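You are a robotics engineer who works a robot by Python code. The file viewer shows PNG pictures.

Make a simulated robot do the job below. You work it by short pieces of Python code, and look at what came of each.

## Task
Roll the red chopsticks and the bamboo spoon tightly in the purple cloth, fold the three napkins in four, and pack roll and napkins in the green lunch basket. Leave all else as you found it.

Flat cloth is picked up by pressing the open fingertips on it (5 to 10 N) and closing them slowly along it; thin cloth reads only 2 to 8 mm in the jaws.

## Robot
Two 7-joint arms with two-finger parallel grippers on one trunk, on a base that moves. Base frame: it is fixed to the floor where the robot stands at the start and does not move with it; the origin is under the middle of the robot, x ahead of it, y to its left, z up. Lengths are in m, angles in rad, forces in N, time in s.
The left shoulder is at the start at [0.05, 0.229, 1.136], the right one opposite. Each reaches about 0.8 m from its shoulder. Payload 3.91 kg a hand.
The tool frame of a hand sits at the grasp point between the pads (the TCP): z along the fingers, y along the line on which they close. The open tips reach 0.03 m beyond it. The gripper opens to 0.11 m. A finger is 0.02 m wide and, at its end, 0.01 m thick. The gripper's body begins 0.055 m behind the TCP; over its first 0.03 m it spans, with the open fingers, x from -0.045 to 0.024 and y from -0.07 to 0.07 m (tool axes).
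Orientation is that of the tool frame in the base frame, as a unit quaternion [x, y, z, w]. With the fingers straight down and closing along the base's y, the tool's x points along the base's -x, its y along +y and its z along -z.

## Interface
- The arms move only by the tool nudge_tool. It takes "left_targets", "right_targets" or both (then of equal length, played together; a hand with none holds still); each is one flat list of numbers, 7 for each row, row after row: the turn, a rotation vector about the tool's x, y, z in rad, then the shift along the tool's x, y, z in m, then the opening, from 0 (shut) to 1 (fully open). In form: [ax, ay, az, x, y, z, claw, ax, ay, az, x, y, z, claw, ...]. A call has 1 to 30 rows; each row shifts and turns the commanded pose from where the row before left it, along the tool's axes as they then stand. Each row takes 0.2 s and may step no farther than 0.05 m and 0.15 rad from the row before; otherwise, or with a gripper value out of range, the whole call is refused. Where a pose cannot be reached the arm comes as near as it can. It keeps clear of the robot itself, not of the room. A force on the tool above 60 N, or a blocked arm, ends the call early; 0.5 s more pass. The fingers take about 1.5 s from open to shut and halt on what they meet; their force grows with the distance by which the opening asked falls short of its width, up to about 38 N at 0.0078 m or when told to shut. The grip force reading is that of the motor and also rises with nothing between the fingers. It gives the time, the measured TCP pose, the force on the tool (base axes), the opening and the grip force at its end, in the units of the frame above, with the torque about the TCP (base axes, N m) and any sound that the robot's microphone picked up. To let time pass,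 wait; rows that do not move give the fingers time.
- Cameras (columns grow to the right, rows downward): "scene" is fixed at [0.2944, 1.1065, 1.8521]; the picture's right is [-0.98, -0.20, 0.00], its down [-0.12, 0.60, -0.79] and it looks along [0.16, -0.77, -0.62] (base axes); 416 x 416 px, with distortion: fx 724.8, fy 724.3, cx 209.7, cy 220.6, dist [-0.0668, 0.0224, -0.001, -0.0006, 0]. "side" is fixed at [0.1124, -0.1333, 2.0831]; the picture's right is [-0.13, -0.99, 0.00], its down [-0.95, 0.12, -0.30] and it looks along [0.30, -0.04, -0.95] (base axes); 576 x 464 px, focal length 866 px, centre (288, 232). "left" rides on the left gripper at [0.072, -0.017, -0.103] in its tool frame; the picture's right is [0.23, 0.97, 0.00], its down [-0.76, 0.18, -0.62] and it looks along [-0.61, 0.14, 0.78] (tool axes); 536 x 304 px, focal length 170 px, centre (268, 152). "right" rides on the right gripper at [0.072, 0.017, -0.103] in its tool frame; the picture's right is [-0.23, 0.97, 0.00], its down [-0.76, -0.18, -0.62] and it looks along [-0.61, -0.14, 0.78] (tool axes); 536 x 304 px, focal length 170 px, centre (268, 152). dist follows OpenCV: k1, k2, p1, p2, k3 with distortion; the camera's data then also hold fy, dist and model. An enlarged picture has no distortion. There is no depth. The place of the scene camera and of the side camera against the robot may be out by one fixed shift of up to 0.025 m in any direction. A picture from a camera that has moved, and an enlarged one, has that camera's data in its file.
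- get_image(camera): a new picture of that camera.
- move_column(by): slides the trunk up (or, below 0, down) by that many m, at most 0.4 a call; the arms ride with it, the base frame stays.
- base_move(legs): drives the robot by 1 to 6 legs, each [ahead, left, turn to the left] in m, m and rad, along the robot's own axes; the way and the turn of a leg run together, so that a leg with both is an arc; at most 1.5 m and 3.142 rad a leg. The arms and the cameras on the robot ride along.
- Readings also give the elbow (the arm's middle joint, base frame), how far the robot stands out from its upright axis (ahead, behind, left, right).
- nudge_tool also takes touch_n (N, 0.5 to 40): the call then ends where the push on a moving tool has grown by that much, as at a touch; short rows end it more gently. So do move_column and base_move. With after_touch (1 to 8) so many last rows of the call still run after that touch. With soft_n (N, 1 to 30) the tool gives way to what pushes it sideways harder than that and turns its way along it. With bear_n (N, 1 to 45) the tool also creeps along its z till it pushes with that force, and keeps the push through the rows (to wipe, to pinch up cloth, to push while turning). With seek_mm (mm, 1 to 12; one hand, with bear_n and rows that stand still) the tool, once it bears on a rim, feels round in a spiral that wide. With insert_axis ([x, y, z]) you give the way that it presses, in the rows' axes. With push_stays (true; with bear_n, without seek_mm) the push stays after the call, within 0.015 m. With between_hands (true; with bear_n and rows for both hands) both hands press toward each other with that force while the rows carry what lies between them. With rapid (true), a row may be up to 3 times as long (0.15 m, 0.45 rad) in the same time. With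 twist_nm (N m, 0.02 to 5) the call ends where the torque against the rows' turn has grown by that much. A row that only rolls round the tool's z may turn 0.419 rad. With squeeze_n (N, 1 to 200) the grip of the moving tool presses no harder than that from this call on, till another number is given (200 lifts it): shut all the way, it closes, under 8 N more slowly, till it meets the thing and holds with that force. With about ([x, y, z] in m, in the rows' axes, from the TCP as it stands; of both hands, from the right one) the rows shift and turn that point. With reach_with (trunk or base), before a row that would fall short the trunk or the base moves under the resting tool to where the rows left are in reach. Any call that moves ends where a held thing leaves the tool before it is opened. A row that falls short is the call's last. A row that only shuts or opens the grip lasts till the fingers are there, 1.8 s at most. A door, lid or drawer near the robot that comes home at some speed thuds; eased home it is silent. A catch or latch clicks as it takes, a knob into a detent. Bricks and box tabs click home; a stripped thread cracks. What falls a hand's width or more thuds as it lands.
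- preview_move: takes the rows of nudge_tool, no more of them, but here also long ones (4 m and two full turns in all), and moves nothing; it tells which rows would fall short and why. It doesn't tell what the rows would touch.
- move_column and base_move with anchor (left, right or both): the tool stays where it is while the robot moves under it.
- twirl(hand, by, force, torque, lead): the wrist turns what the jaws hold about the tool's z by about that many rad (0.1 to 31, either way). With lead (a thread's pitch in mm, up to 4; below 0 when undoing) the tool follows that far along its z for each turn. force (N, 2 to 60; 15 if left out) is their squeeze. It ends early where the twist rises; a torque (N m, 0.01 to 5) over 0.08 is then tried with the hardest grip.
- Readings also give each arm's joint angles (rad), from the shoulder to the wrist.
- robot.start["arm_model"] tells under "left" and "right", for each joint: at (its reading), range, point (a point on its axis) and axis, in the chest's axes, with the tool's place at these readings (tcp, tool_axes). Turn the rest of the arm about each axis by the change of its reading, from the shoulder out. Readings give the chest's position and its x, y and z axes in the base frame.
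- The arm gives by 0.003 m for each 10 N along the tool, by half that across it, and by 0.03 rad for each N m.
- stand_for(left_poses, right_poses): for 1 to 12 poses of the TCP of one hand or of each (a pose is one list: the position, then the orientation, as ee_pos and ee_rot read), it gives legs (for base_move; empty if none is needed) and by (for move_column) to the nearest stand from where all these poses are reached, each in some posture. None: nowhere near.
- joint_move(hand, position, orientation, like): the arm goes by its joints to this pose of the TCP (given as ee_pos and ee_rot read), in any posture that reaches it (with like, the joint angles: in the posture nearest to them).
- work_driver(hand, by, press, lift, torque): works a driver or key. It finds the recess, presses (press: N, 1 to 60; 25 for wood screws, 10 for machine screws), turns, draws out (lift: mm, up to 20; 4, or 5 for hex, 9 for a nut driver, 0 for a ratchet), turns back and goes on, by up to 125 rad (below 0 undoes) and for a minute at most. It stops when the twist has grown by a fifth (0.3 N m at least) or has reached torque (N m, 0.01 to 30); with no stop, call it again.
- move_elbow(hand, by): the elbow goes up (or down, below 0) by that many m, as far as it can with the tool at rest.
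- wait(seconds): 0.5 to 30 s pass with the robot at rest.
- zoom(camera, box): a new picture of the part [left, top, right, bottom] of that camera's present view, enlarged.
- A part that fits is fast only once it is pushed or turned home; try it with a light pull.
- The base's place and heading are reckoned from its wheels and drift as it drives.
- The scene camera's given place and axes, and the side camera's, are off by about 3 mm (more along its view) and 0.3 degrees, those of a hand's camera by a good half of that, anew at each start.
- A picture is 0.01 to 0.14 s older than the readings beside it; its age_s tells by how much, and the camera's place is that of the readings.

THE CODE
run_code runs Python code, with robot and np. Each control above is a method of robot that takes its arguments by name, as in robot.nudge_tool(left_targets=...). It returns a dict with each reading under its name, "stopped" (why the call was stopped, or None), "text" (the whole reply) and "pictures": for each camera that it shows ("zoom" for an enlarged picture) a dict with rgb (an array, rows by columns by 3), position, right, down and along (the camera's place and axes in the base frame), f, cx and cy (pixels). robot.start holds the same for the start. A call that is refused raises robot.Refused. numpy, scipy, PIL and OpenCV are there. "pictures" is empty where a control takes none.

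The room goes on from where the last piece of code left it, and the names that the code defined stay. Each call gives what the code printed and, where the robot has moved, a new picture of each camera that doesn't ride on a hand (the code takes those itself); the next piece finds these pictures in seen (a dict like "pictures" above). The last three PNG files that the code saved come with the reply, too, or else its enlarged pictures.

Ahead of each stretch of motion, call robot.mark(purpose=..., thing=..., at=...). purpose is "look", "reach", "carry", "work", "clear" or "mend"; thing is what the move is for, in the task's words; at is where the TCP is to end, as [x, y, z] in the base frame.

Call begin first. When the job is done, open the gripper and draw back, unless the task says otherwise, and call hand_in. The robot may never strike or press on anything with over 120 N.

Request:
begin()

```text
The code runs in /workdir/runs/start0.
time_s: 0.0
left_ee_pos: [0.3094, 0.1658, 1.0833]
left_ee_rot: [-0.003, 1.0, -0.004, 0.004]
left_wrist_force: [0.0, 0.0, 0.0]
left_torque: [0.0, 0.0, 0.0]
left_grip_width: 0.11
left_grasp_force: 0.1
left_joint angles: [1.955, 0.883, -1.456, 2.251, -1.122, 1.719, -1.716]
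left_elbow: [0.2459, 0.4561, 1.2179]
right_ee_pos: [0.3465, -0.081, 1.0371]
right_ee_rot: [0.003, 1.0, -0.001, -0.002]
right_wrist_force: [0.0, 0.0, 0.0]
right_torque: [0.0, 0.0, 0.0]
right_grip_width: 0.11
right_grasp_force: 0.0
right_joint angles: [1.745, 0.562, -1.44, 2.075, -1.328, 1.693, -1.597]
right_elbow: [0.318, -0.377, 1.1861]
trunk travel left (down, up): [-0.356, 0.147]
robot x, y, heading: [0.0025, 0.0005, -0.004]
stands out: [0.39, 0.3, 0.52, 0.44]
chest position: [0.0, -0.0001, 1.1362]
chest axes: [[1.0, 0.0, 0.0], [0.0, 1.0, 0.0], [0.0, 0.0, 1.0]]
at 0 s; pictures: scene, side
```

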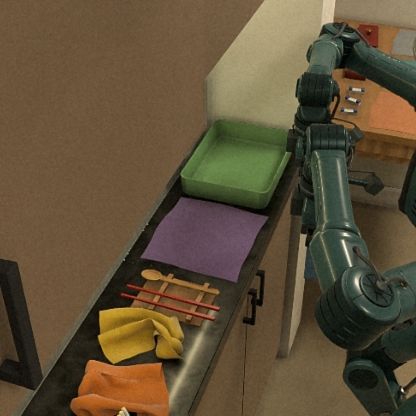

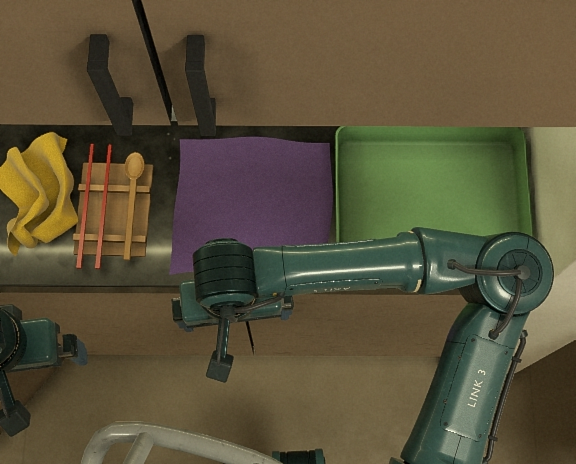

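```python
from PIL import Image
import cv2, json
print({k:(v if k not in('pictures','text') else '...') for k,v in robot.start.items()})
for c,p in robot.start['pictures'].items():
    print(c,{k:v for k,v in p.items() if k!='rgb'})
def save(p,name,scale=1):
    im=Image.fromarray(p['rgb'])
    if scale!=1: im=im.resize((int(im.width*scale),int(im.height*scale)),Image.LANCZOS)
    im.save(name)
L=robot.get_image(camera='left')['pictures']['left']
R=robot.get_image(camera='right')['pictures']['right']
save(L,'l.png',2);save(R,'r.png',2)
z=robot.zoom(camera='scene',box=[0,208,208,416])['pictures']['zoom']
save(z,'z.png');print({k:v for k,v in z.items() if k!='rgb'},z['rgb'].shape)
```

```text
{'stopped': None, 'text': '...', 'time_s': 0.0, 'left_ee_pos': [0.3094, 0.1658, 1.0833], 'left_ee_rot': [-0.003, 1.0, -0.004, 0.004], 'left_wrist_force': [0.0, 0.0, 0.0], 'left_torque': [0.0, 0.0, 0.0], 'left_grip_width': 0.11, 'left_grasp_force': 0.1, 'left_joint angles': [1.955, 0.883, -1.456, 2.251, -1.122, 1.719, -1.716], 'left_elbow': [0.2459, 0.4561, 1.2179], 'right_ee_pos': [0.3465, -0.081, 1.0371], 'right_ee_rot': [0.003, 1.0, -0.001, -0.002], 'right_wrist_force': [0.0, 0.0, 0.0], 'right_torque': [0.0, 0.0, 0.0], 'right_grip_width': 0.11, 'right_grasp_force': 0.0, 'right_joint angles': [1.745, 0.562, -1.44, 2.075, -1.328, 1.693, -1.597], 'right_elbow': [0.318, -0.377, 1.1861], 'trunk travel left (down, up)': [-0.356, 0.147], 'robot x, y, heading': [0.0025, 0.0005, -0.004], 'stands out': [0.39, 0.3, 0.52, 0.44], 'chest position': [0.0, -0.0001, 1.1362], 'chest axes': [[1.0, 0.0, 0.0], [0.0, 1.0, 0.0], [0.0, 0.0, 1.0]], 'pictures': '...', 'arm_model': {'left': {'at': [1.95425, 0.88331, -1.4556, 2.25217, -1.12294, 1.71985, -1.71601], 'range': [[-1.15192, 2.96706], [-0.40143, 2.56563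], [-2.56563, 2.56563], [0.03491, 2.51327], [-2.86234, 2.86234], [-2.00713, 2.00713], [-3.00197, 3.00197]], 'point': [[0.05, 0.1646, 0.0], [0.05, 0.229, 0.0], [0.1047, 0.3009, 0.0221], [0.2458, 0.456, 0.0815], [0.2777, 0.3663, 0.1051], [0.3081, 0.1671, 0.137], [0.3084, 0.1667, 0.082]], 'axis': [[0.0, -1.0, 0.0], [-0.3741, 0.0, 0.9274], [-0.5885, -0.7728, -0.2374], [0.4539, -0.0729, -0.888], [-0.149, 0.9764, -0.1563], [0.9884, 0.1516, 0.0052], [-0.0063, 0.007, 1.0]], 'slides': [False, False, False, False, False, False, False], 'tcp': [0.3093, 0.1658, -0.053], 'tool_axes': [[-1.0, -0.007, -0.0063], [-0.007, 1.0, -0.0071], [0.0063, -0.007, -1.0]]}, 'right': {'at': [1.74498, 0.56217, -1.44025, 2.07607, -1.32854, 1.69367, -1.59698], 'range': [[-1.15192, 2.96706], [-0.40143, 2.56563], [-2.56563, 2.56563], [0.03491, 2.51327], [-2.86234, 2.86234], [-2.00713, 2.00713], [-3.00197, 3.00197]], 'point': [[0.05, -0.1646, 0.0], [0.05, -0.229, 0.0], [0.1275, -0.2786, 0.0136], [0.3183, -0.3774, 0.0498], [0.3408, -0.2834, 0.0662], [0.3474, -0.081, 0.091], [0.3472, -0.0811, 0.036]], 'axis': [[0.0, -1.0, 0.0], [0.1733, 0.0, -0.9849], [0.8333, -0.533, 0.1466], [-0.2402, -0.1102, 0.9645], [0.0323, 0.9921, 0.1214], [-0.9995, 0.0321, 0.0035], [-0.0036, -0.0011, -1.0]], 'slides': [False, False, False, False, False, False, False], 'tcp': [0.3467, -0.0812, -0.099], 'tool_axes': [[-1.0, 0.006, 0.0036], [0.006, 1.0, -0.0011], [-0.0036, -0.0011, -1.0]]}}}
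scene {'position': array([0.2944, 1.1065, 1.8521]), 'right': array([-0.9805, -0.1967,  0.    ]), 'down': array([-0.121 ,  0.6031, -0.7884]), 'along': array([ 0.1551, -0.773 , -0.6151]), 'f': 724.8, 'cx': 209.7, 'cy': 220.6, 'fy': 724.3, 'dist': array([-0.0668,  0.0224, -0.001 , -0.0006,  0.    ]), 'model': 'radial', 'age_s': 0.108}
right {'position': array([ 0.2739, -0.0636,  1.1411]), 'right': array([ 0.2332,  0.9725, -0.001 ]), 'down': array([ 0.7624, -0.1822,  0.6209]), 'along': array([ 0.6037, -0.1455, -0.7839]), 'f': 169.7, 'cx': 268.0, 'cy': 152.0, 'age_s': 0.113}
left {'position': array([0.2364, 0.1495, 1.1866]), 'right': array([-0.2338,  0.9722, -0.0077]), 'down': array([0.7562, 0.1868, 0.6272]), 'along': array([ 0.6112,  0.1407, -0.7788]), 'f': 169.7, 'cx': 268.0, 'cy': 152.0, 'age_s': 0.089}
side {'position': array([ 0.1124, -0.1333,  2.0831]), 'right': array([-0.1267, -0.9919,  0.    ]), 'down': array([-0.947 ,  0.121 , -0.2976]), 'along': array([ 0.2952, -0.0377, -0.9547]), 'f': 865.8, 'cx': 288.0, 'cy': 232.0, 'age_s': 0.099}
{'position': array([0.2944, 1.1065, 1.8521]), 'right': array([-0.9805, -0.1967,  0.    ]), 'down': array([-0.121 ,  0.6031, -0.7884]), 'along': array([ 0.1551, -0.773 , -0.6151]), 'f': 1433.8, 'cx': 419.1, 'cy': 24.9, 'age_s': 0.108} (416, 416, 3)
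at 0 s; pictures: l.png, r.png, z.png
```

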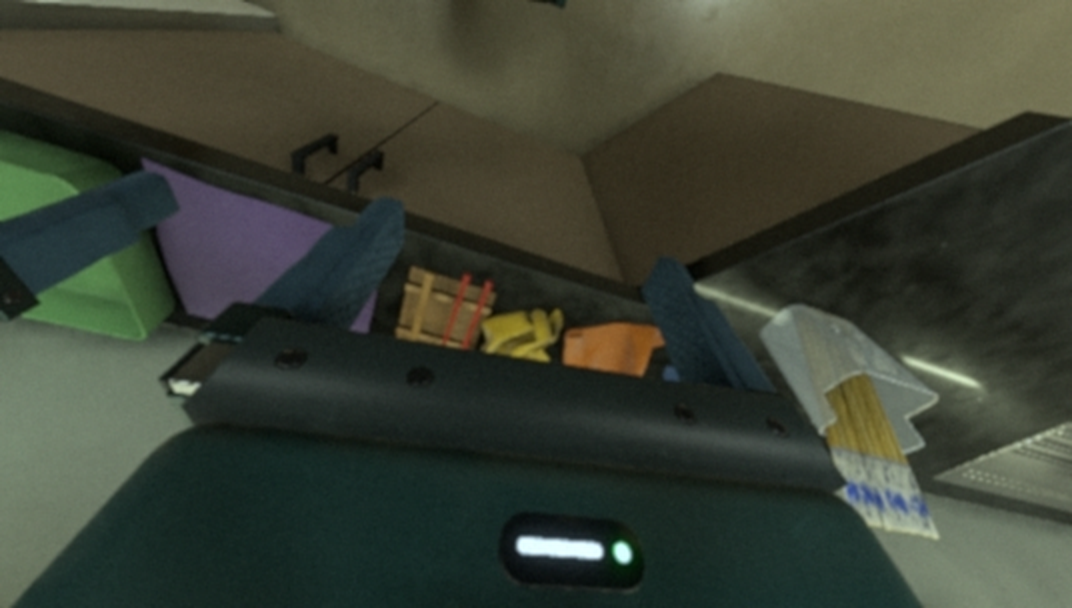

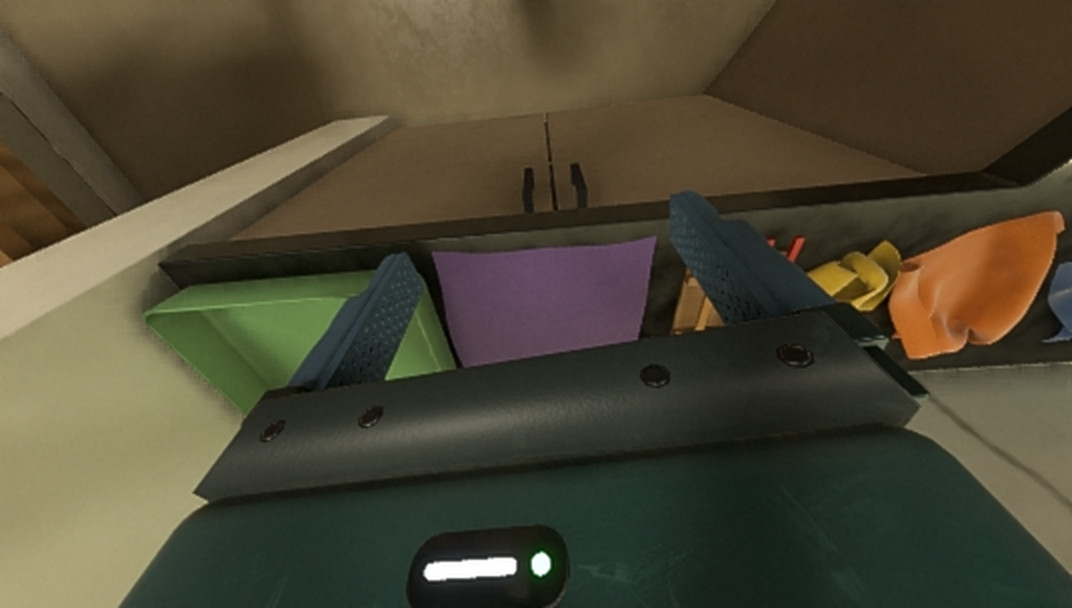

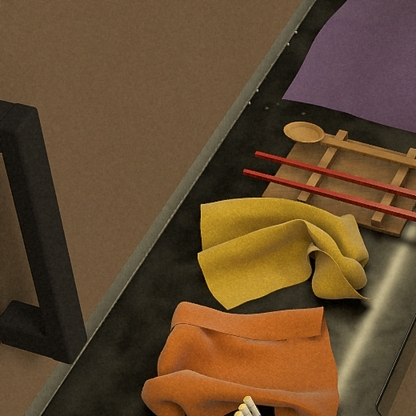

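```python
S0=robot.start['pictures']['scene'];D0=robot.start['pictures']['side']
save(S0,'a.png',2.5);save(D0,'b.png',2)
zs=robot.zoom(camera='side',box=[0,110,200,290])['pictures']['zoom']
save(zs,'c.png',2);print({k:v for k,v in zs.items() if k!='rgb'},zs['rgb'].shape)
```

```text
{'position': array([ 0.1124, -0.1333,  2.0831]), 'right': array([-0.1267, -0.9919,  0.    ]), 'down': array([-0.947 ,  0.121 , -0.2976]), 'along': array([ 0.2952, -0.0377, -0.9547]), 'f': 2231.9, 'cx': 742.4, 'cy': 314.5, 'age_s': 0.099} (464, 576, 3)
at 0 s; pictures: a.png, b.png, c.png
```

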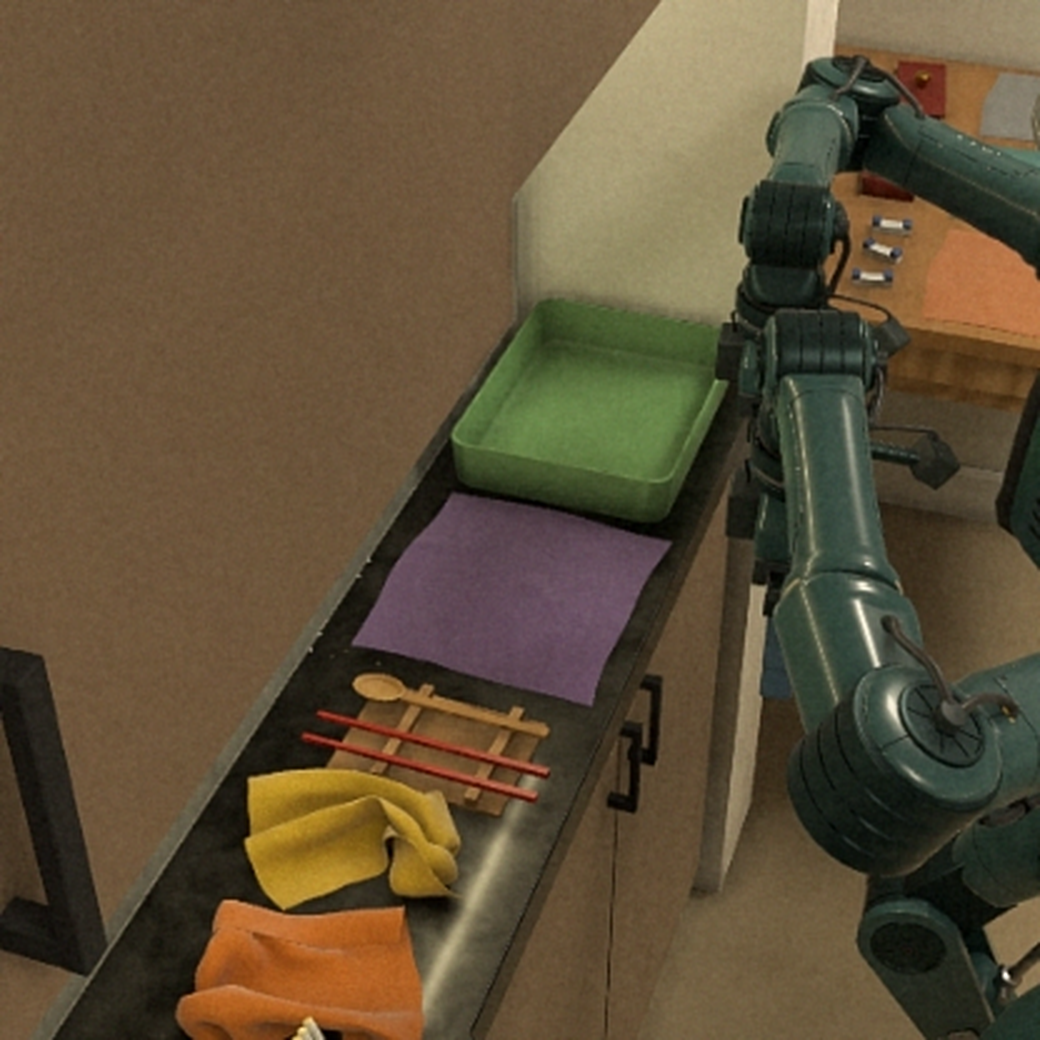

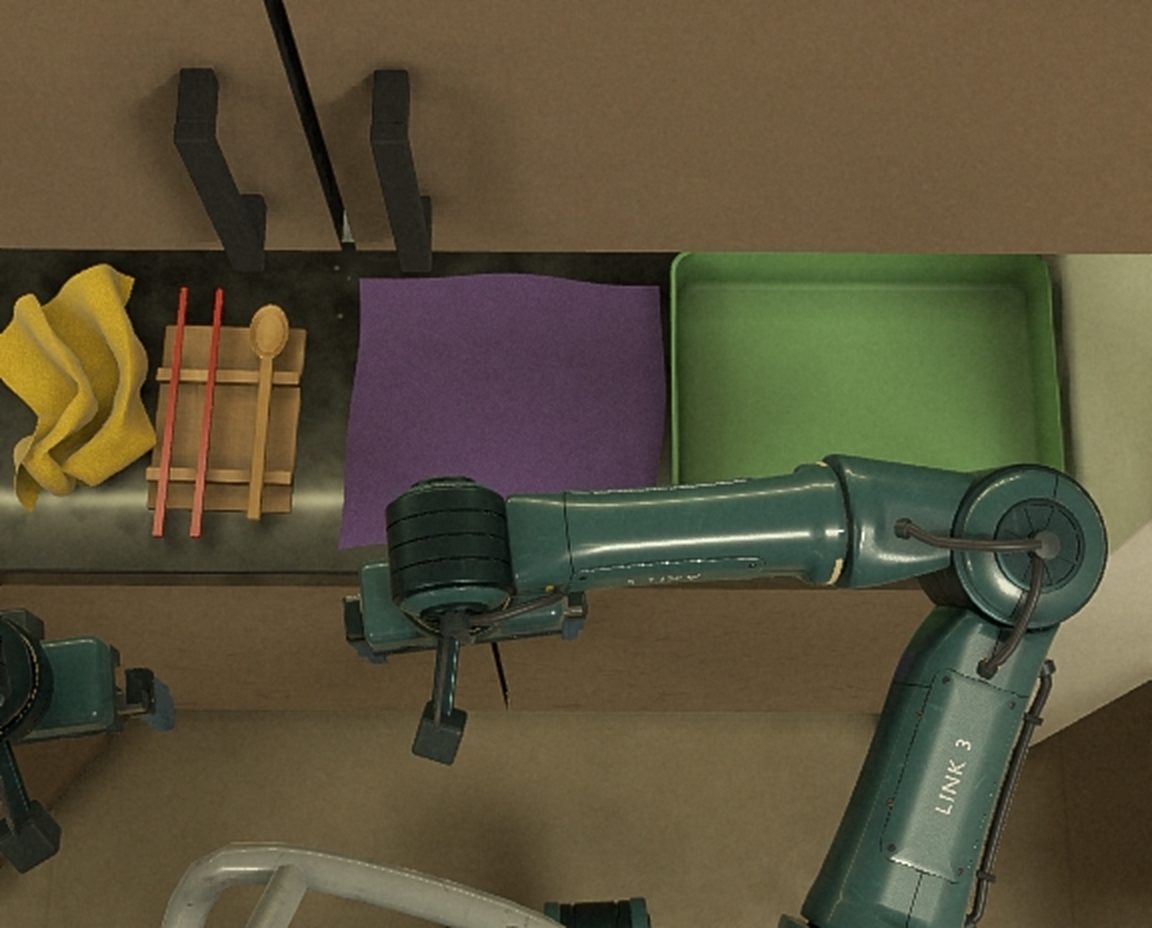

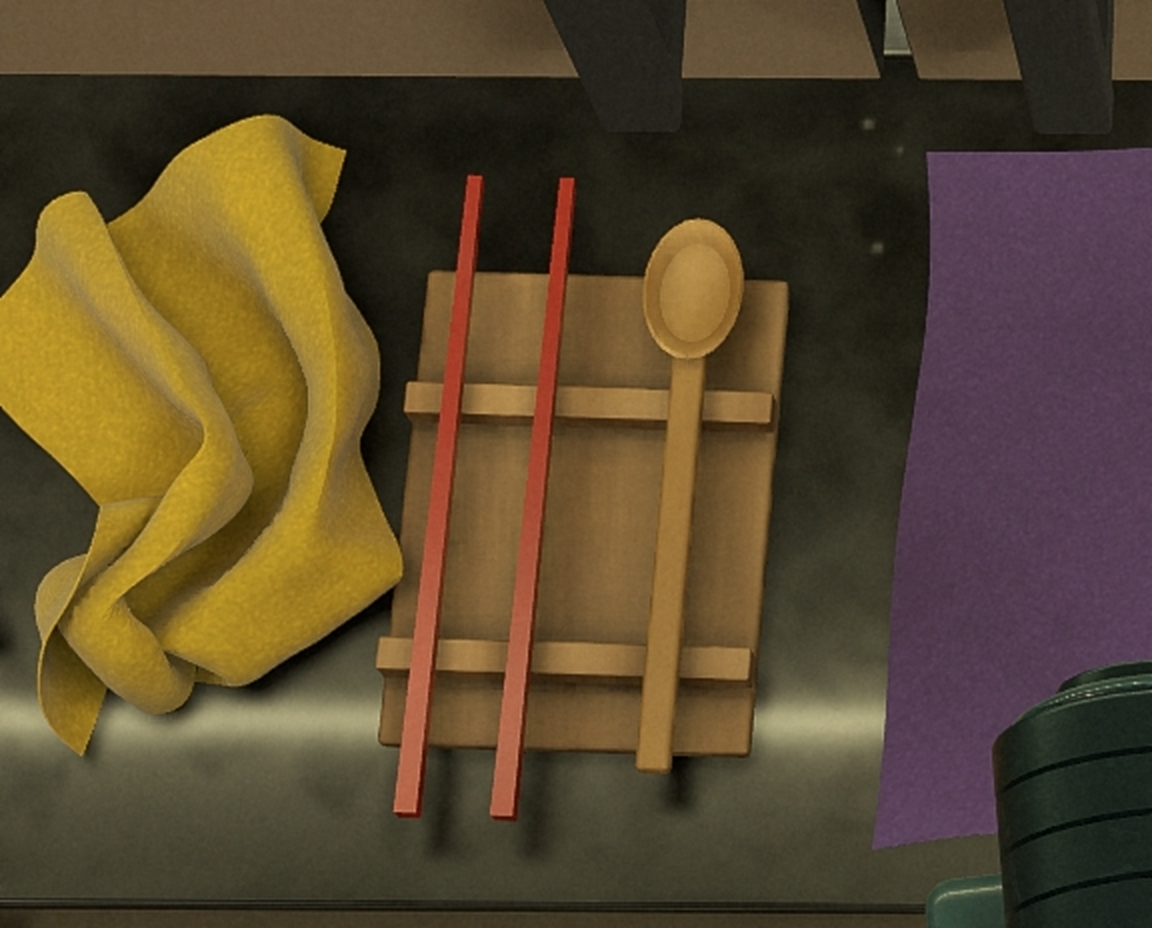

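```python
from scipy.spatial.transform import Rotation as Rot
def ray(p,u,v):
    fy=p.get('fy',p['f'])
    if 'dist' in p and p['dist'] is not None:
        K=np.array([[p['f'],0,p['cx']],[0,fy,p['cy']],[0,0,1]])
        x,y=cv2.undistortPoints(np.array([[[u,v]]],float),K,np.array(p['dist'],float))[0,0]
    else:
        x=(u-p['cx'])/p['f'];y=(v-p['cy'])/fy
    d=np.array(p['along'])+x*np.array(p['right'])+y*np.array(p['down'])
    return np.array(p['position'],float),d/np.linalg.norm(d)
def onz(p,u,v,z):
    o,d=ray(p,u,v);return o+d*(z-o[2])/d[2]
def tri(*obs):
    A=np.zeros((3,3));b=np.zeros(3);rs=[]
    for p,u,v in obs:
        o,d=ray(p,u,v);M=np.eye(3)-np.outer(d,d);A+=M;b+=M@o;rs.append((o,M))
    X=np.linalg.solve(A,b)
    return X.round(4),[round(float(np.linalg.norm(M@(X-o))),4) for o,M in rs]
def proj(p,X):
    X=np.atleast_2d(X)-p['position']
    c=np.stack([X@p['right'],X@p['down'],X@p['along']],1)
    x=c[:,0]/c[:,2];y=c[:,1]/c[:,2]
    if 'dist' in p and p['dist'] is not None:
        k1,k2,p1,p2,k3=p['dist'];r2=x*x+y*y;q=1+k1*r2+k2*r2*r2
        x,y=x*q+2*p1*x*y+p2*(r2+2*x*x),y*q+p1*(r2+2*y*y)+2*p2*x*y
    return np.stack([p['cx']+p['f']*x,p['cy']+p.get('fy',p['f'])*y],1)
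s=2.5
print('cloth far-left',tri((S0,352/s,644/s),(D0,360/2,279/2)))
print('cloth near-left',tri((S0,593/s,704/s),(D0,339/2,549/2)))
print('cloth far-right',tri((S0,452/s,492/s),(D0,659/2,286/2)))
print('chop1 far',tri((S0,303/s,736/s),(D0,184/2,289/2)))
print('chop1 near',tri((S0,537/s,796/s),(D0,158/2,535/2)))
print('chop2 far',tri((S0,318/s,714/s),(D0,219/2,290/2)))
print('chop2 near',tri((S0,549/s,772/s),(D0,196/2,535/2)))
print('spoon near',tri((S0,547/s,729/s),(D0,253/2,518/2)))
print('spoon bowl',tri((S0,379/s,686/s),(D0,269/2,331/2)))
print('hand R cloth near-left', tri((R,656/2,237/2),(D0,339/2,549/2)),tri((R,656/2,237/2),(S0,593/s,704/s)))
print('hand R cloth near-right', tri((R,433/2,252/2),(S0,671/s,541/s)),tri((L,143/2,158/2),(R,433/2,252/2)))
```

```text
cloth far-left (array([ 0.6763, -0.0332,  0.8197]), [0.0004, 0.0004])
cloth near-left (array([0.4581, 0.0022, 0.8208]), [0.0008, 0.0008])
cloth far-right (array([ 0.6407, -0.2667,  0.8212]), [0.0005, 0.0005])
chop1 far (array([0.6783, 0.1022, 0.8359]), [0.0001, 0.0001])
chop1 near (array([0.4807, 0.1329, 0.8382]), [0.0011, 0.0011])
chop2 far (array([0.6737, 0.0752, 0.8363]), [0.0002, 0.0002])
chop2 near (array([0.4768, 0.1049, 0.838 ]), [0.0014, 0.0014])
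spoon near (array([0.4852, 0.0613, 0.8416]), [0.0002, 0.0002])
spoon bowl (array([0.6318, 0.0383, 0.8421]), [0.0005, 0.0005])
hand R cloth near-left (array([0.4471, 0.0048, 0.853 ]), [0.0068, 0.0068]) (array([0.4554, 0.0159, 0.8335]), [0.0001, 0.0001])
hand R cloth near-right (array([ 0.4194, -0.2069,  0.8385]), [0.0021, 0.0021]) (array([ 0.4194, -0.2054,  0.8395]), [0.0025, 0.0025])
at 0 s; pictures: none, as the robot has not moved
```

```python
def zoom(cam,box,name=None,scale=2):
    z=robot.zoom(camera=cam,box=[int(b) for b in box])['pictures']['zoom']
    if name: save(z,name,scale)
    return z
zr=zoom('right',[376,70,536,210],'a.png')
zl=zoom('left',[220,100,380,210],'b.png')
zl2=zoom('left',[340,40,536,290],'c.png')
for z in (zr,zl,zl2): print({k:v for k,v in z.items() if k!='rgb'},z['rgb'].shape)
```

```text
{'position': array([ 0.2739, -0.0636,  1.1411]), 'right': array([ 0.2332,  0.9725, -0.001 ]), 'down': array([ 0.7624, -0.1822,  0.6209]), 'along': array([ 0.6037, -0.1455, -0.7839]), 'f': 368.4, 'cx': -45.9, 'cy': 178.1, 'age_s': 0.113} (304, 536, 3)
{'position': array([0.2364, 0.1495, 1.1866]), 'right': array([-0.2338,  0.9722, -0.0077]), 'down': array([0.7562, 0.1868, 0.6272]), 'along': array([ 0.6112,  0.1407, -0.7788]), 'f': 468.9, 'cx': 179.6, 'cy': 143.7, 'age_s': 0.089} (304, 536, 3)
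{'position': array([0.2364, 0.1495, 1.1866]), 'right': array([-0.2338,  0.9722, -0.0077]), 'down': array([0.7562, 0.1868, 0.6272]), 'along': array([ 0.6112,  0.1407, -0.7788]), 'f': 206.3, 'cx': 210.1, 'cy': 136.2, 'age_s': 0.089} (304, 536, 3)
at 0 s; pictures: a.png, b.png, c.png
```

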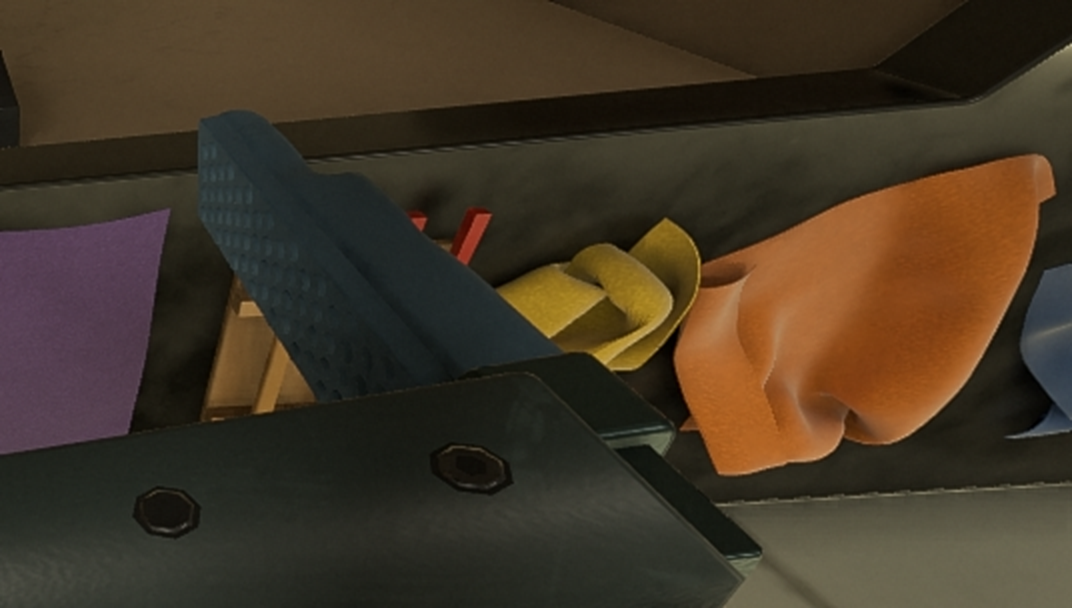

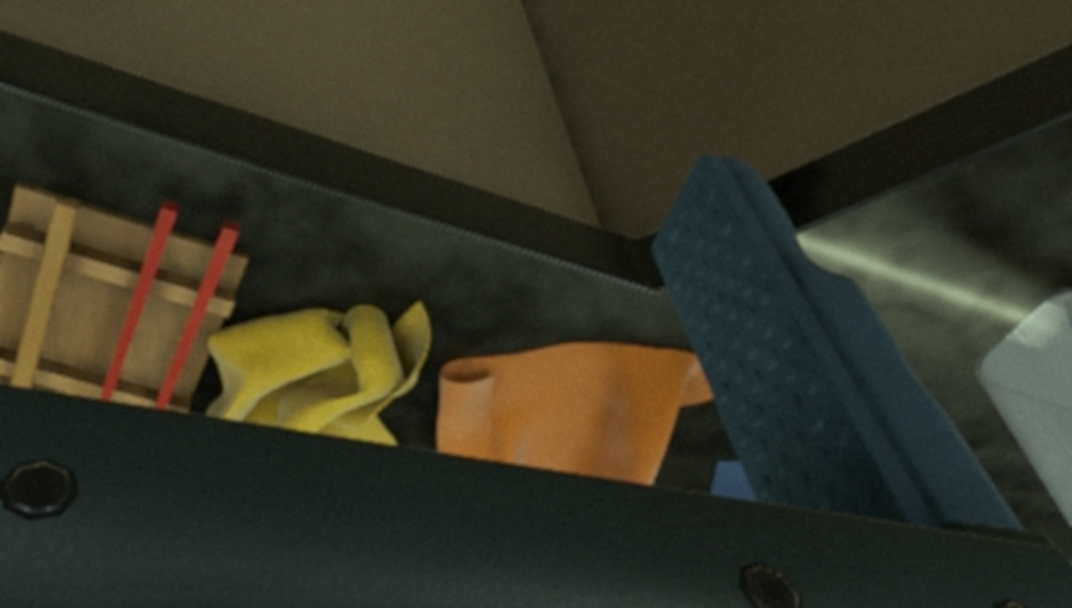

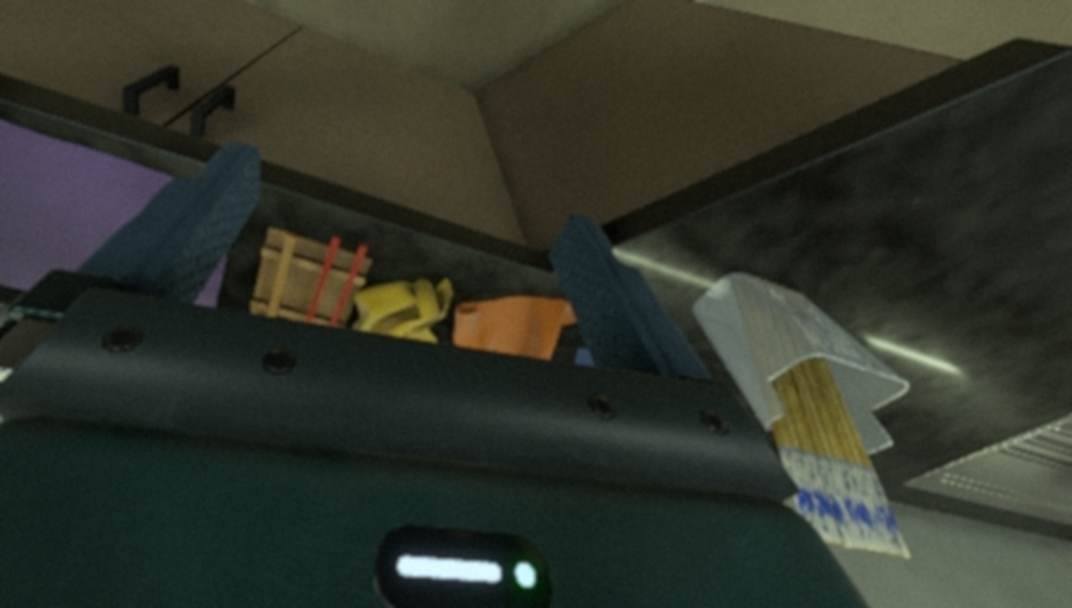

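```python
print('chop1',tri((zr,479/2,211/2),(zl,231/2,225/2)))
print('chop2',tri((zr,414/2,213/2),(zl,169/2,204/2)))
print('yellow corner',tri((zr,667/2,218/2),(zl,419/2,301/2)), tri((S0,462/s,899/s),(zs,83/2,755/2)))
print('counter corner',tri((zr,972/2,101/2),(zl,655/2,290/2)))
print('orange near corner',tri((zr,701/2,264/2),(zl,442/2,364/2)), )
print('cloth NR',tri((L,143/2,158/2),(R,433/2,252/2)), onz(S0,671/s,541/s,0.82))
TH=np.arctan2(-0.1267,0.9919)
A=np.array([np.cos(TH),np.sin(TH),0]);B=np.array([-np.sin(TH),np.cos(TH),0]);Z=np.array([0,0,1.])
def ab(X): X=np.asarray(X);return np.stack([X@A,X@B,X@Z],-1)
def xyz(a,b,z): return a*A+b*B+z*Z
def ortho(p,z,a0,a1,b0,b1,res=0.001,grid=0.05):
    # image: up = +a, left = +b
    aa=np.arange(a1,a0,-res);bb=np.arange(b1,b0,-res)
    Bm,Am=np.meshgrid(bb,aa)
    X=Am.reshape(-1,1)*A+Bm.reshape(-1,1)*B+z*Z
    uv=proj(p,X).astype(np.float32)
    behind=((X-p['position'])@p['along'])<0.01
    uv[behind]=-100
    im=cv2.remap(p['rgb'],uv[:,0].reshape(Am.shape),uv[:,1].reshape(Am.shape),cv2.INTER_CUBIC).copy()
    if grid:
        ov=im.copy()
        for a in np.arange(np.ceil(a0/grid)*grid,a1,grid):
            r=int(round((a1-a)/res));cv2.line(ov,(0,r),(im.shape[1],r),(255,255,255),1)
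        for b in np.arange(np.ceil(b0/grid)*grid,b1,grid):
            c=int(round((b1-b)/res));cv2.line(ov,(c,0),(c,im.shape[0]),(255,255,255),1)
        im=cv2.addWeighted(ov,0.25,im,0.75,0)
        for a in np.arange(np.ceil(a0/grid)*grid,a1,grid):
            r=int(round((a1-a)/res));cv2.putText(im,'%.2f'%a,(2,r-2),0,0.4,(0,255,255),1)
        for b in np.arange(np.ceil(b0/grid)*grid,b1,grid):
            c=int(round((b1-b)/res));cv2.putText(im,'%.2f'%b,(c+2,12),0,0.4,(0,255,255),1)
    return im
o1=ortho(D0,0.82,0.35,0.85,-0.6,1.0,0.00125,0.1)
o2=ortho(S0,0.82,0.35,0.85,-0.6,1.0,0.00125,0.1)
o3=ortho(R,0.835,0.35,0.85,-0.6,1.0,0.00125,0.1)
Image.fromarray(np.vstack([o1,o2,o3])).save('a.png')
Image.fromarray(ortho(L,0.835,-0.4,0.85,-0.3,1.4,0.0015,0.1)).save('b.png')
```

```text
chop1 (array([0.4827, 0.1475, 0.8443]), [0.0011, 0.0011])
chop2 (array([0.4773, 0.1195, 0.8447]), [0.0015, 0.0015])
yellow corner (array([0.5171, 0.2446, 0.8294]), [0.0007, 0.0007]) (array([0.5173, 0.2306, 0.8188]), [0.0002, 0.0002])
counter corner (array([0.4905, 0.3602, 0.8201]), [0.0003, 0.0003])
orange near corner (array([0.5463, 0.2651, 0.8361]), [0.003, 0.003])
cloth NR (array([ 0.4194, -0.2054,  0.8395]), [0.0025, 0.0025]) [ 0.42346421 -0.23310688  0.82      ]
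at 0 s; pictures: a.png, b.png
```

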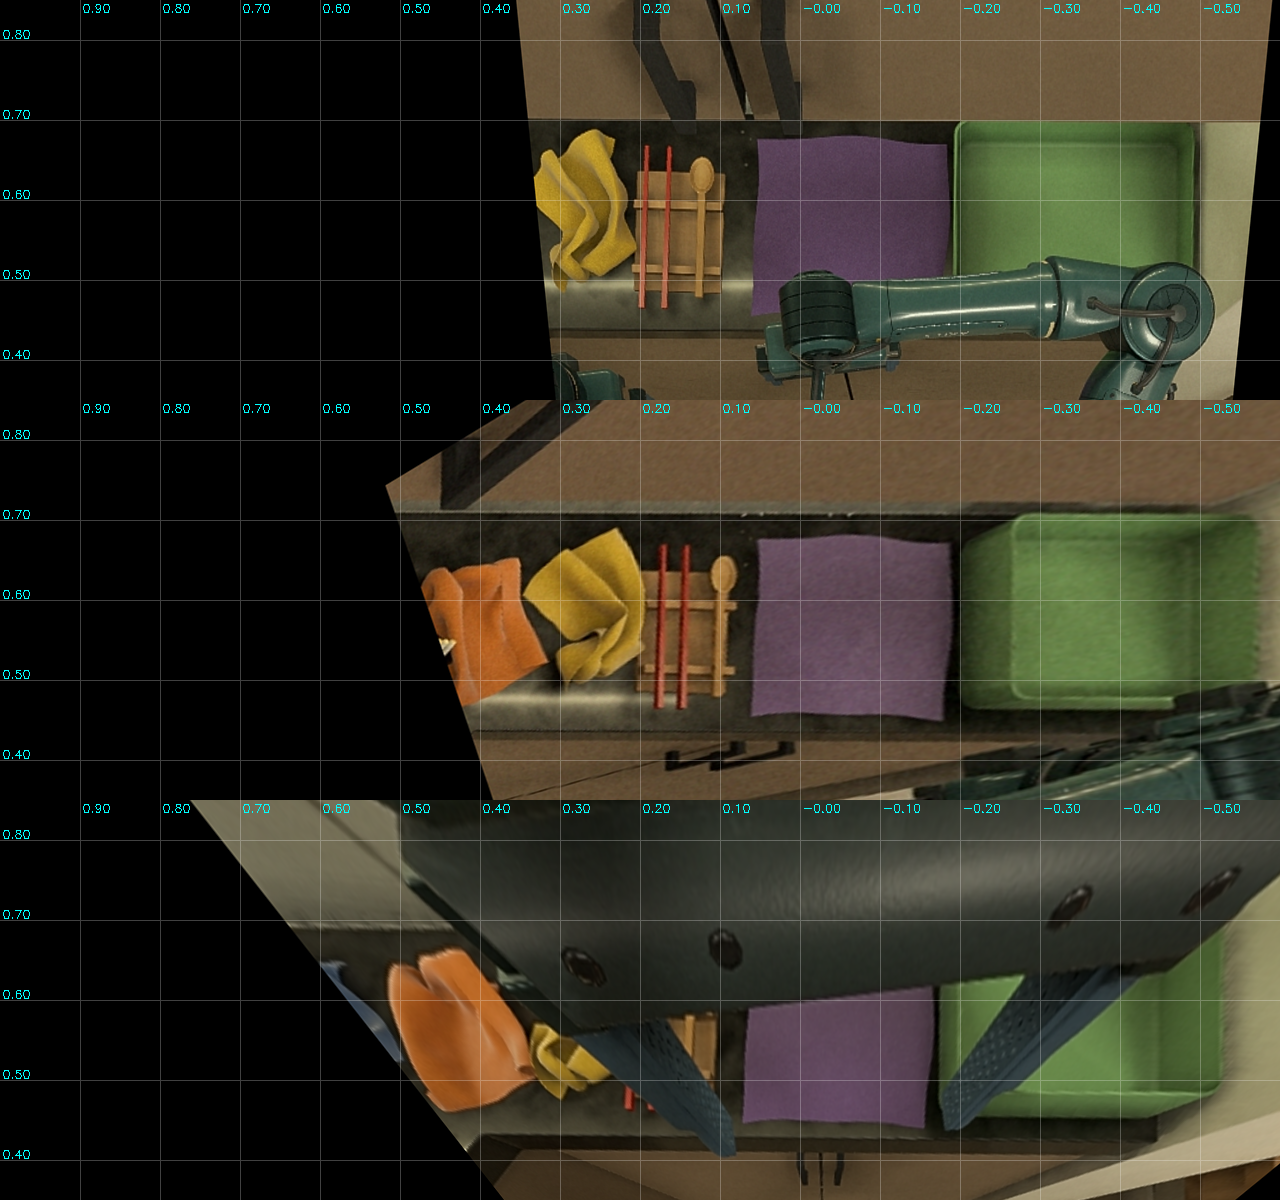

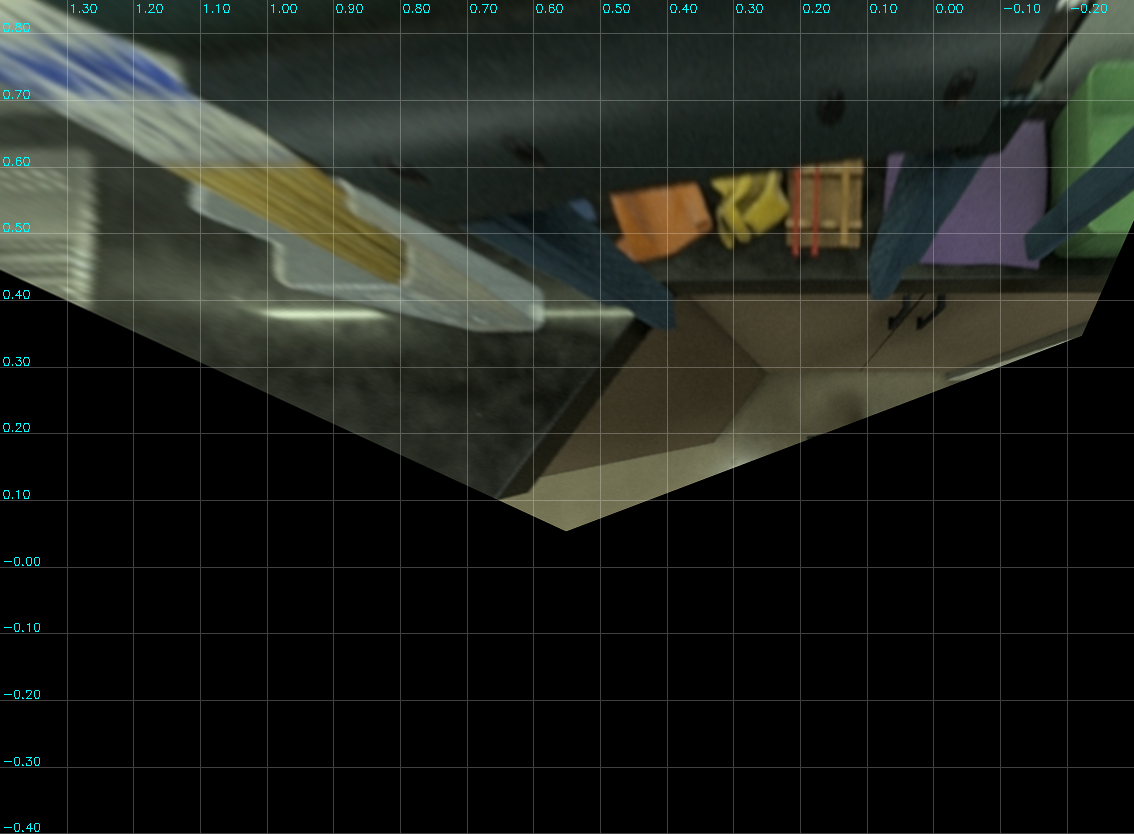

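```python
SH=np.array([0.001,0.0145,0.008])
def fix(p):
    q=dict(p);q['position']=np.array(p['position'])+SH;return q
S=fix(S0);D=fix(D0)
def line_az(p,u,v):
    o,d=ray(p,u,v);o=ab(o);d=ab(d);return o,d
for nm,(p,u,v) in dict(sideEdge=(D,280,125.5),sceneRight1=(S,515/2.5,197/2.5),sceneRight2=(S,660/2.5,0),sceneLeft1=(S,40/2.5,1038/2.5),sceneLeft2=(S,515/2.5,315/2.5)).items():
    o,d=line_az(p,u,v);print(nm,o.round(3),'da/dz',round(d[0]/d[2],4),'db/dz',round(d[1]/d[2],4),[ (o+d*(z-o[2])/d[2]).round(3).tolist() for z in (1.2,1.3,1.4,1.5)])
z1=zoom('scene',[0,230,186,416],'a.png',2)
z2=zoom('scene',[150,0,350,200],'b.png',2)
z3=zoom('left',[350,120,500,290],'c.png',2)
```

```text
sideEdge [ 0.128 -0.103  2.091] da/dz -0.4521 db/dz -0.0101 [[0.53, -0.095, 1.2], [0.485, -0.096, 1.3], [0.44, -0.097, 1.4], [0.395, -0.098, 1.5]]
sceneRight1 [0.151 1.149 1.86 ] da/dz -0.641 db/dz 1.8674 [[0.574, -0.083, 1.2], [0.51, 0.103, 1.3], [0.446, 0.29, 1.4], [0.382, 0.477, 1.5]]
sceneRight2 [0.151 1.149 1.86 ] da/dz -0.6436 db/dz 2.5419 [[0.576, -0.529, 1.2], [0.511, -0.274, 1.3], [0.447, -0.02, 1.4], [0.383, 0.234, 1.5]]
sceneLeft1 [0.151 1.149 1.86 ] da/dz -0.5477 db/dz 0.6064 [[0.513, 0.749, 1.2], [0.458, 0.81, 1.3], [0.403, 0.87, 1.4], [0.348, 0.931, 1.5]]
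sceneLeft2 [0.151 1.149 1.86 ] da/dz -0.5513 db/dz 1.6047 [[0.515, 0.09, 1.2], [0.46, 0.251, 1.3], [0.405, 0.411, 1.4], [0.35, 0.572, 1.5]]
at 0 s; pictures: a.png, b.png, c.png
```

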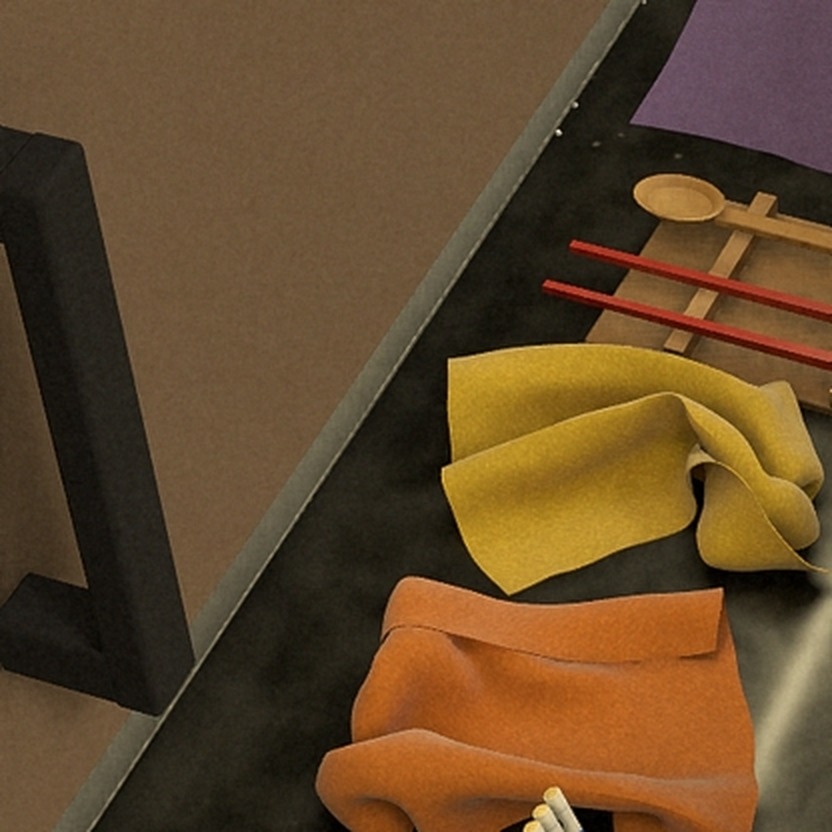

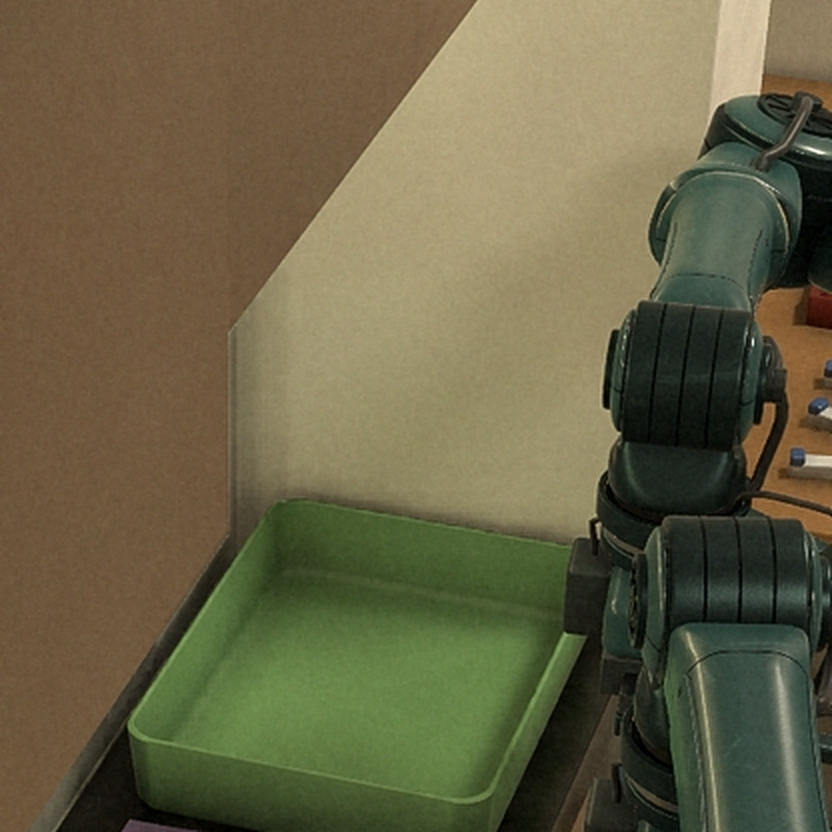

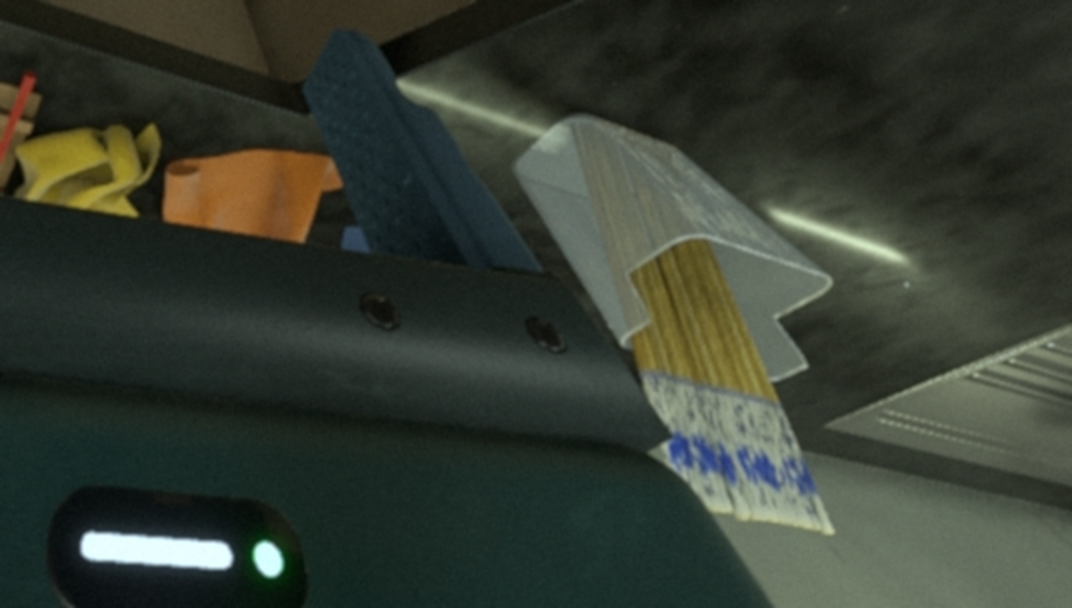

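```python
import time
z1f=fix(z1);z2f=fix(z2)
for u,v in [(720,512),(780,522),(833,531)]:
    X,e=tri((z3,u/2,v/2),(z1f,552/2,793/2));print('holder top',ab(X).round(3),e)
print('holder foot',[ab(onz(z3,u/2,v/2,0.828)).round(3) for u,v in [(515,165),(572,115),(670,145)]])
print('partition foot',[ab(onz(S,u/2.5,v/2.5,0)).round(3) for u,v in [(720,893),(695,893)]],[ab(onz(R,u/2,v/2,0)).round(3) for u,v in [(388,116),(345,120)]])
print('partition at counter',ab(onz(R,160/2,264/2,0.828)).round(3))
print('basket rim', [ (ab(tri((S,u/2.5,v/2.5),(D,u2/2,v2/2))[0]).round(3)) for u,v,u2,v2 in [(455,432,674,256),(545,300,1046,257)]])
for zz in (0.89,0.90,0.91): print(zz,[ab(onz(S,u/2.5,v/2.5,zz)).round(3) for u,v in [(452,437),(670,484),(543,297)]],[ab(onz(D,u/2,v/2,zz)).round(3) for u,v in [(671,400),(1058,400)]])
print('cloth',[ab(onz(S,u/2.5,v/2.5,0.829)).round(3) for u,v in [(352,644),(593,704),(671,541),(452,492)]])
def Rdown(yaw=0):
    # fingers down; yaw 0: closing along counter (b), camera toward robot
    return Rot.from_rotvec([0,0,TH+yaw])*Rot.from_quat([0,1,0,0])
def pose(a,b,z,r): return list(xyz(a,b,z))+list(r.as_quat())
r=robot.stand_for(left_poses=[pose(0.68,0.06,0.86,Rdown()),pose(0.46,0.06,0.86,Rdown()),pose(0.57,0.22,0.86,Rdown())],right_poses=[pose(0.68,-0.15,0.86,Rdown()),pose(0.46,-0.15,0.86,Rdown())])
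print(r)
```

```text
holder top [0.451 0.613 1.066] [0.0043, 0.0043]
holder top [0.44  0.625 1.077] [0.0109, 0.0109]
holder top [0.431 0.634 1.086] [0.0162, 0.0162]
holder foot [array([0.419, 0.599, 0.828]), array([0.362, 0.601, 0.828]), array([0.358, 0.696, 0.828])]
partition foot [array([ 0.423, -0.484,  0.   ]), array([ 0.455, -0.474,  0.   ])] [array([ 0.42 , -0.489,  0.   ]), array([ 0.416, -0.621,  0.   ])]
partition at counter [ 0.428 -0.452  0.828]
basket rim [array([ 0.666, -0.177,  0.894]), array([ 0.67 , -0.461,  0.882])]
0.89 [array([ 0.669, -0.174,  0.89 ]), array([ 0.454, -0.167,  0.89 ]), array([ 0.67 , -0.452,  0.89 ])] [array([ 0.551, -0.173,  0.89 ]), array([ 0.551, -0.458,  0.89 ])]
0.9 [array([ 0.664, -0.161,  0.9  ]), array([ 0.451, -0.153,  0.9  ]), array([ 0.664, -0.436,  0.9  ])] [array([ 0.548, -0.173,  0.9  ]), array([ 0.548, -0.455,  0.9  ])]
0.91 [array([ 0.659, -0.147,  0.91 ]), array([ 0.448, -0.14 ,  0.91 ]), array([ 0.659, -0.419,  0.91 ])] [array([ 0.544, -0.172,  0.91 ]), array([ 0.544, -0.452,  0.91 ])]
cloth [array([0.673, 0.069, 0.829]), array([0.452, 0.075, 0.829]), array([ 0.448, -0.162,  0.829]), array([ 0.669, -0.169,  0.829])]
{'stopped': None, 'text': 'legs: [[0.15, 0.075, 0.0], [0.0, 0.0, -0.262]]\nby: -0.2', 'legs': [[0.15, 0.075, 0.0], [0.0, 0.0, -0.262]], 'by': -0.2, 'pictures': {}}
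at 0 s; pictures: scene, side
```

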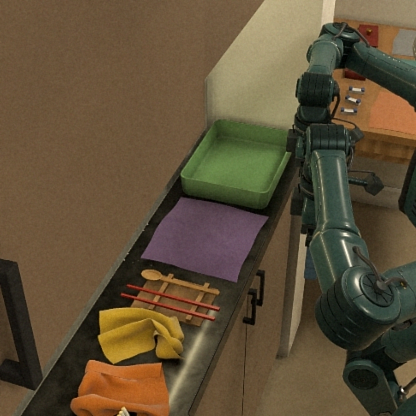

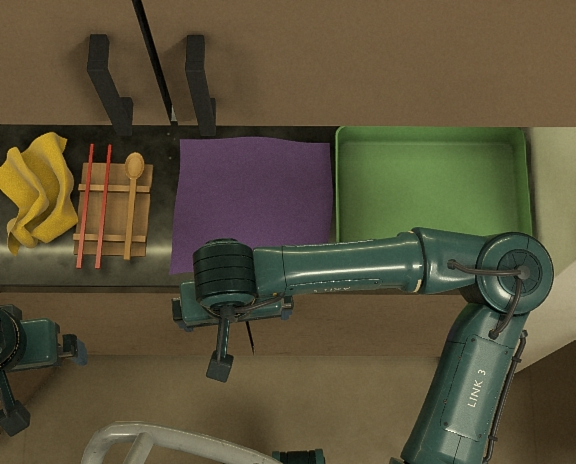

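```python
AM=robot.start['arm_model']
def fk(hand,q,chest_p=np.zeros(3),chest_R=np.eye(3)):
    m=AM[hand];Rm=np.eye(3);t=np.zeros(3);pts=[];axs=[]
    for i in range(7):
        p=Rm@np.array(m['point'][i])+t;ax=Rm@np.array(m['axis'][i]);ax=ax/np.linalg.norm(ax)
        pts.append(p);axs.append(ax)
        Ri=Rot.from_rotvec(ax*(q[i]-m['at'][i])).as_matrix()
        Rm=Ri@Rm;t=Ri@(t-p)+p
    tcp=Rm@np.array(m['tcp'])+t
    T=Rm@np.array(m['tool_axes']).T
    pts=np.array(pts)@chest_R.T+chest_p;axs=np.array(axs)@chest_R.T
    return chest_R@tcp+chest_p,chest_R@T,pts,axs
for h in('left','right'):
    p,T,pts,axs=fk(h,robot.start[h+'_joint angles'],np.array(robot.start['chest position']))
    print(p,Rot.from_matrix(T).as_quat(),pts.round(3))
    print(np.linalg.norm(pts[3]-pts[1]),np.linalg.norm(pts[5]-pts[3]),np.linalg.norm(p-pts[5]))
zz=zoom('left',[200,0,340,80],'a.png')
zz=zoom('scene',[280,100,416,236],'b.png')
zz=zoom('side',[150,230,330,390],'c.png')
```

```text
[0.30945122 0.16547683 1.08344137] [-0.00385515  0.99997985 -0.00410315  0.00293268] [[0.05  0.164 1.136]
 [0.05  0.229 1.136]
 [0.105 0.301 1.158]
 [0.246 0.456 1.218]
 [0.278 0.366 1.241]
 [0.308 0.167 1.273]
 [0.309 0.167 1.218]]
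0.31065879906101423 0.30070708403196184 0.19000823666364317
[ 0.34687553 -0.08108235  1.03734506] [ 3.37114613e-03  9.99992234e-01  1.16220845e-05 -2.04122533e-03] [[ 0.05  -0.165  1.136]
 [ 0.05  -0.229  1.136]
 [ 0.128 -0.279  1.15 ]
 [ 0.318 -0.377  1.186]
 [ 0.341 -0.283  1.202]
 [ 0.348 -0.081  1.227]
 [ 0.347 -0.081  1.172]]
0.31062435464608606 0.3006612888819235 0.19000139473179148
at 0 s; pictures: a.png, b.png, c.png
```

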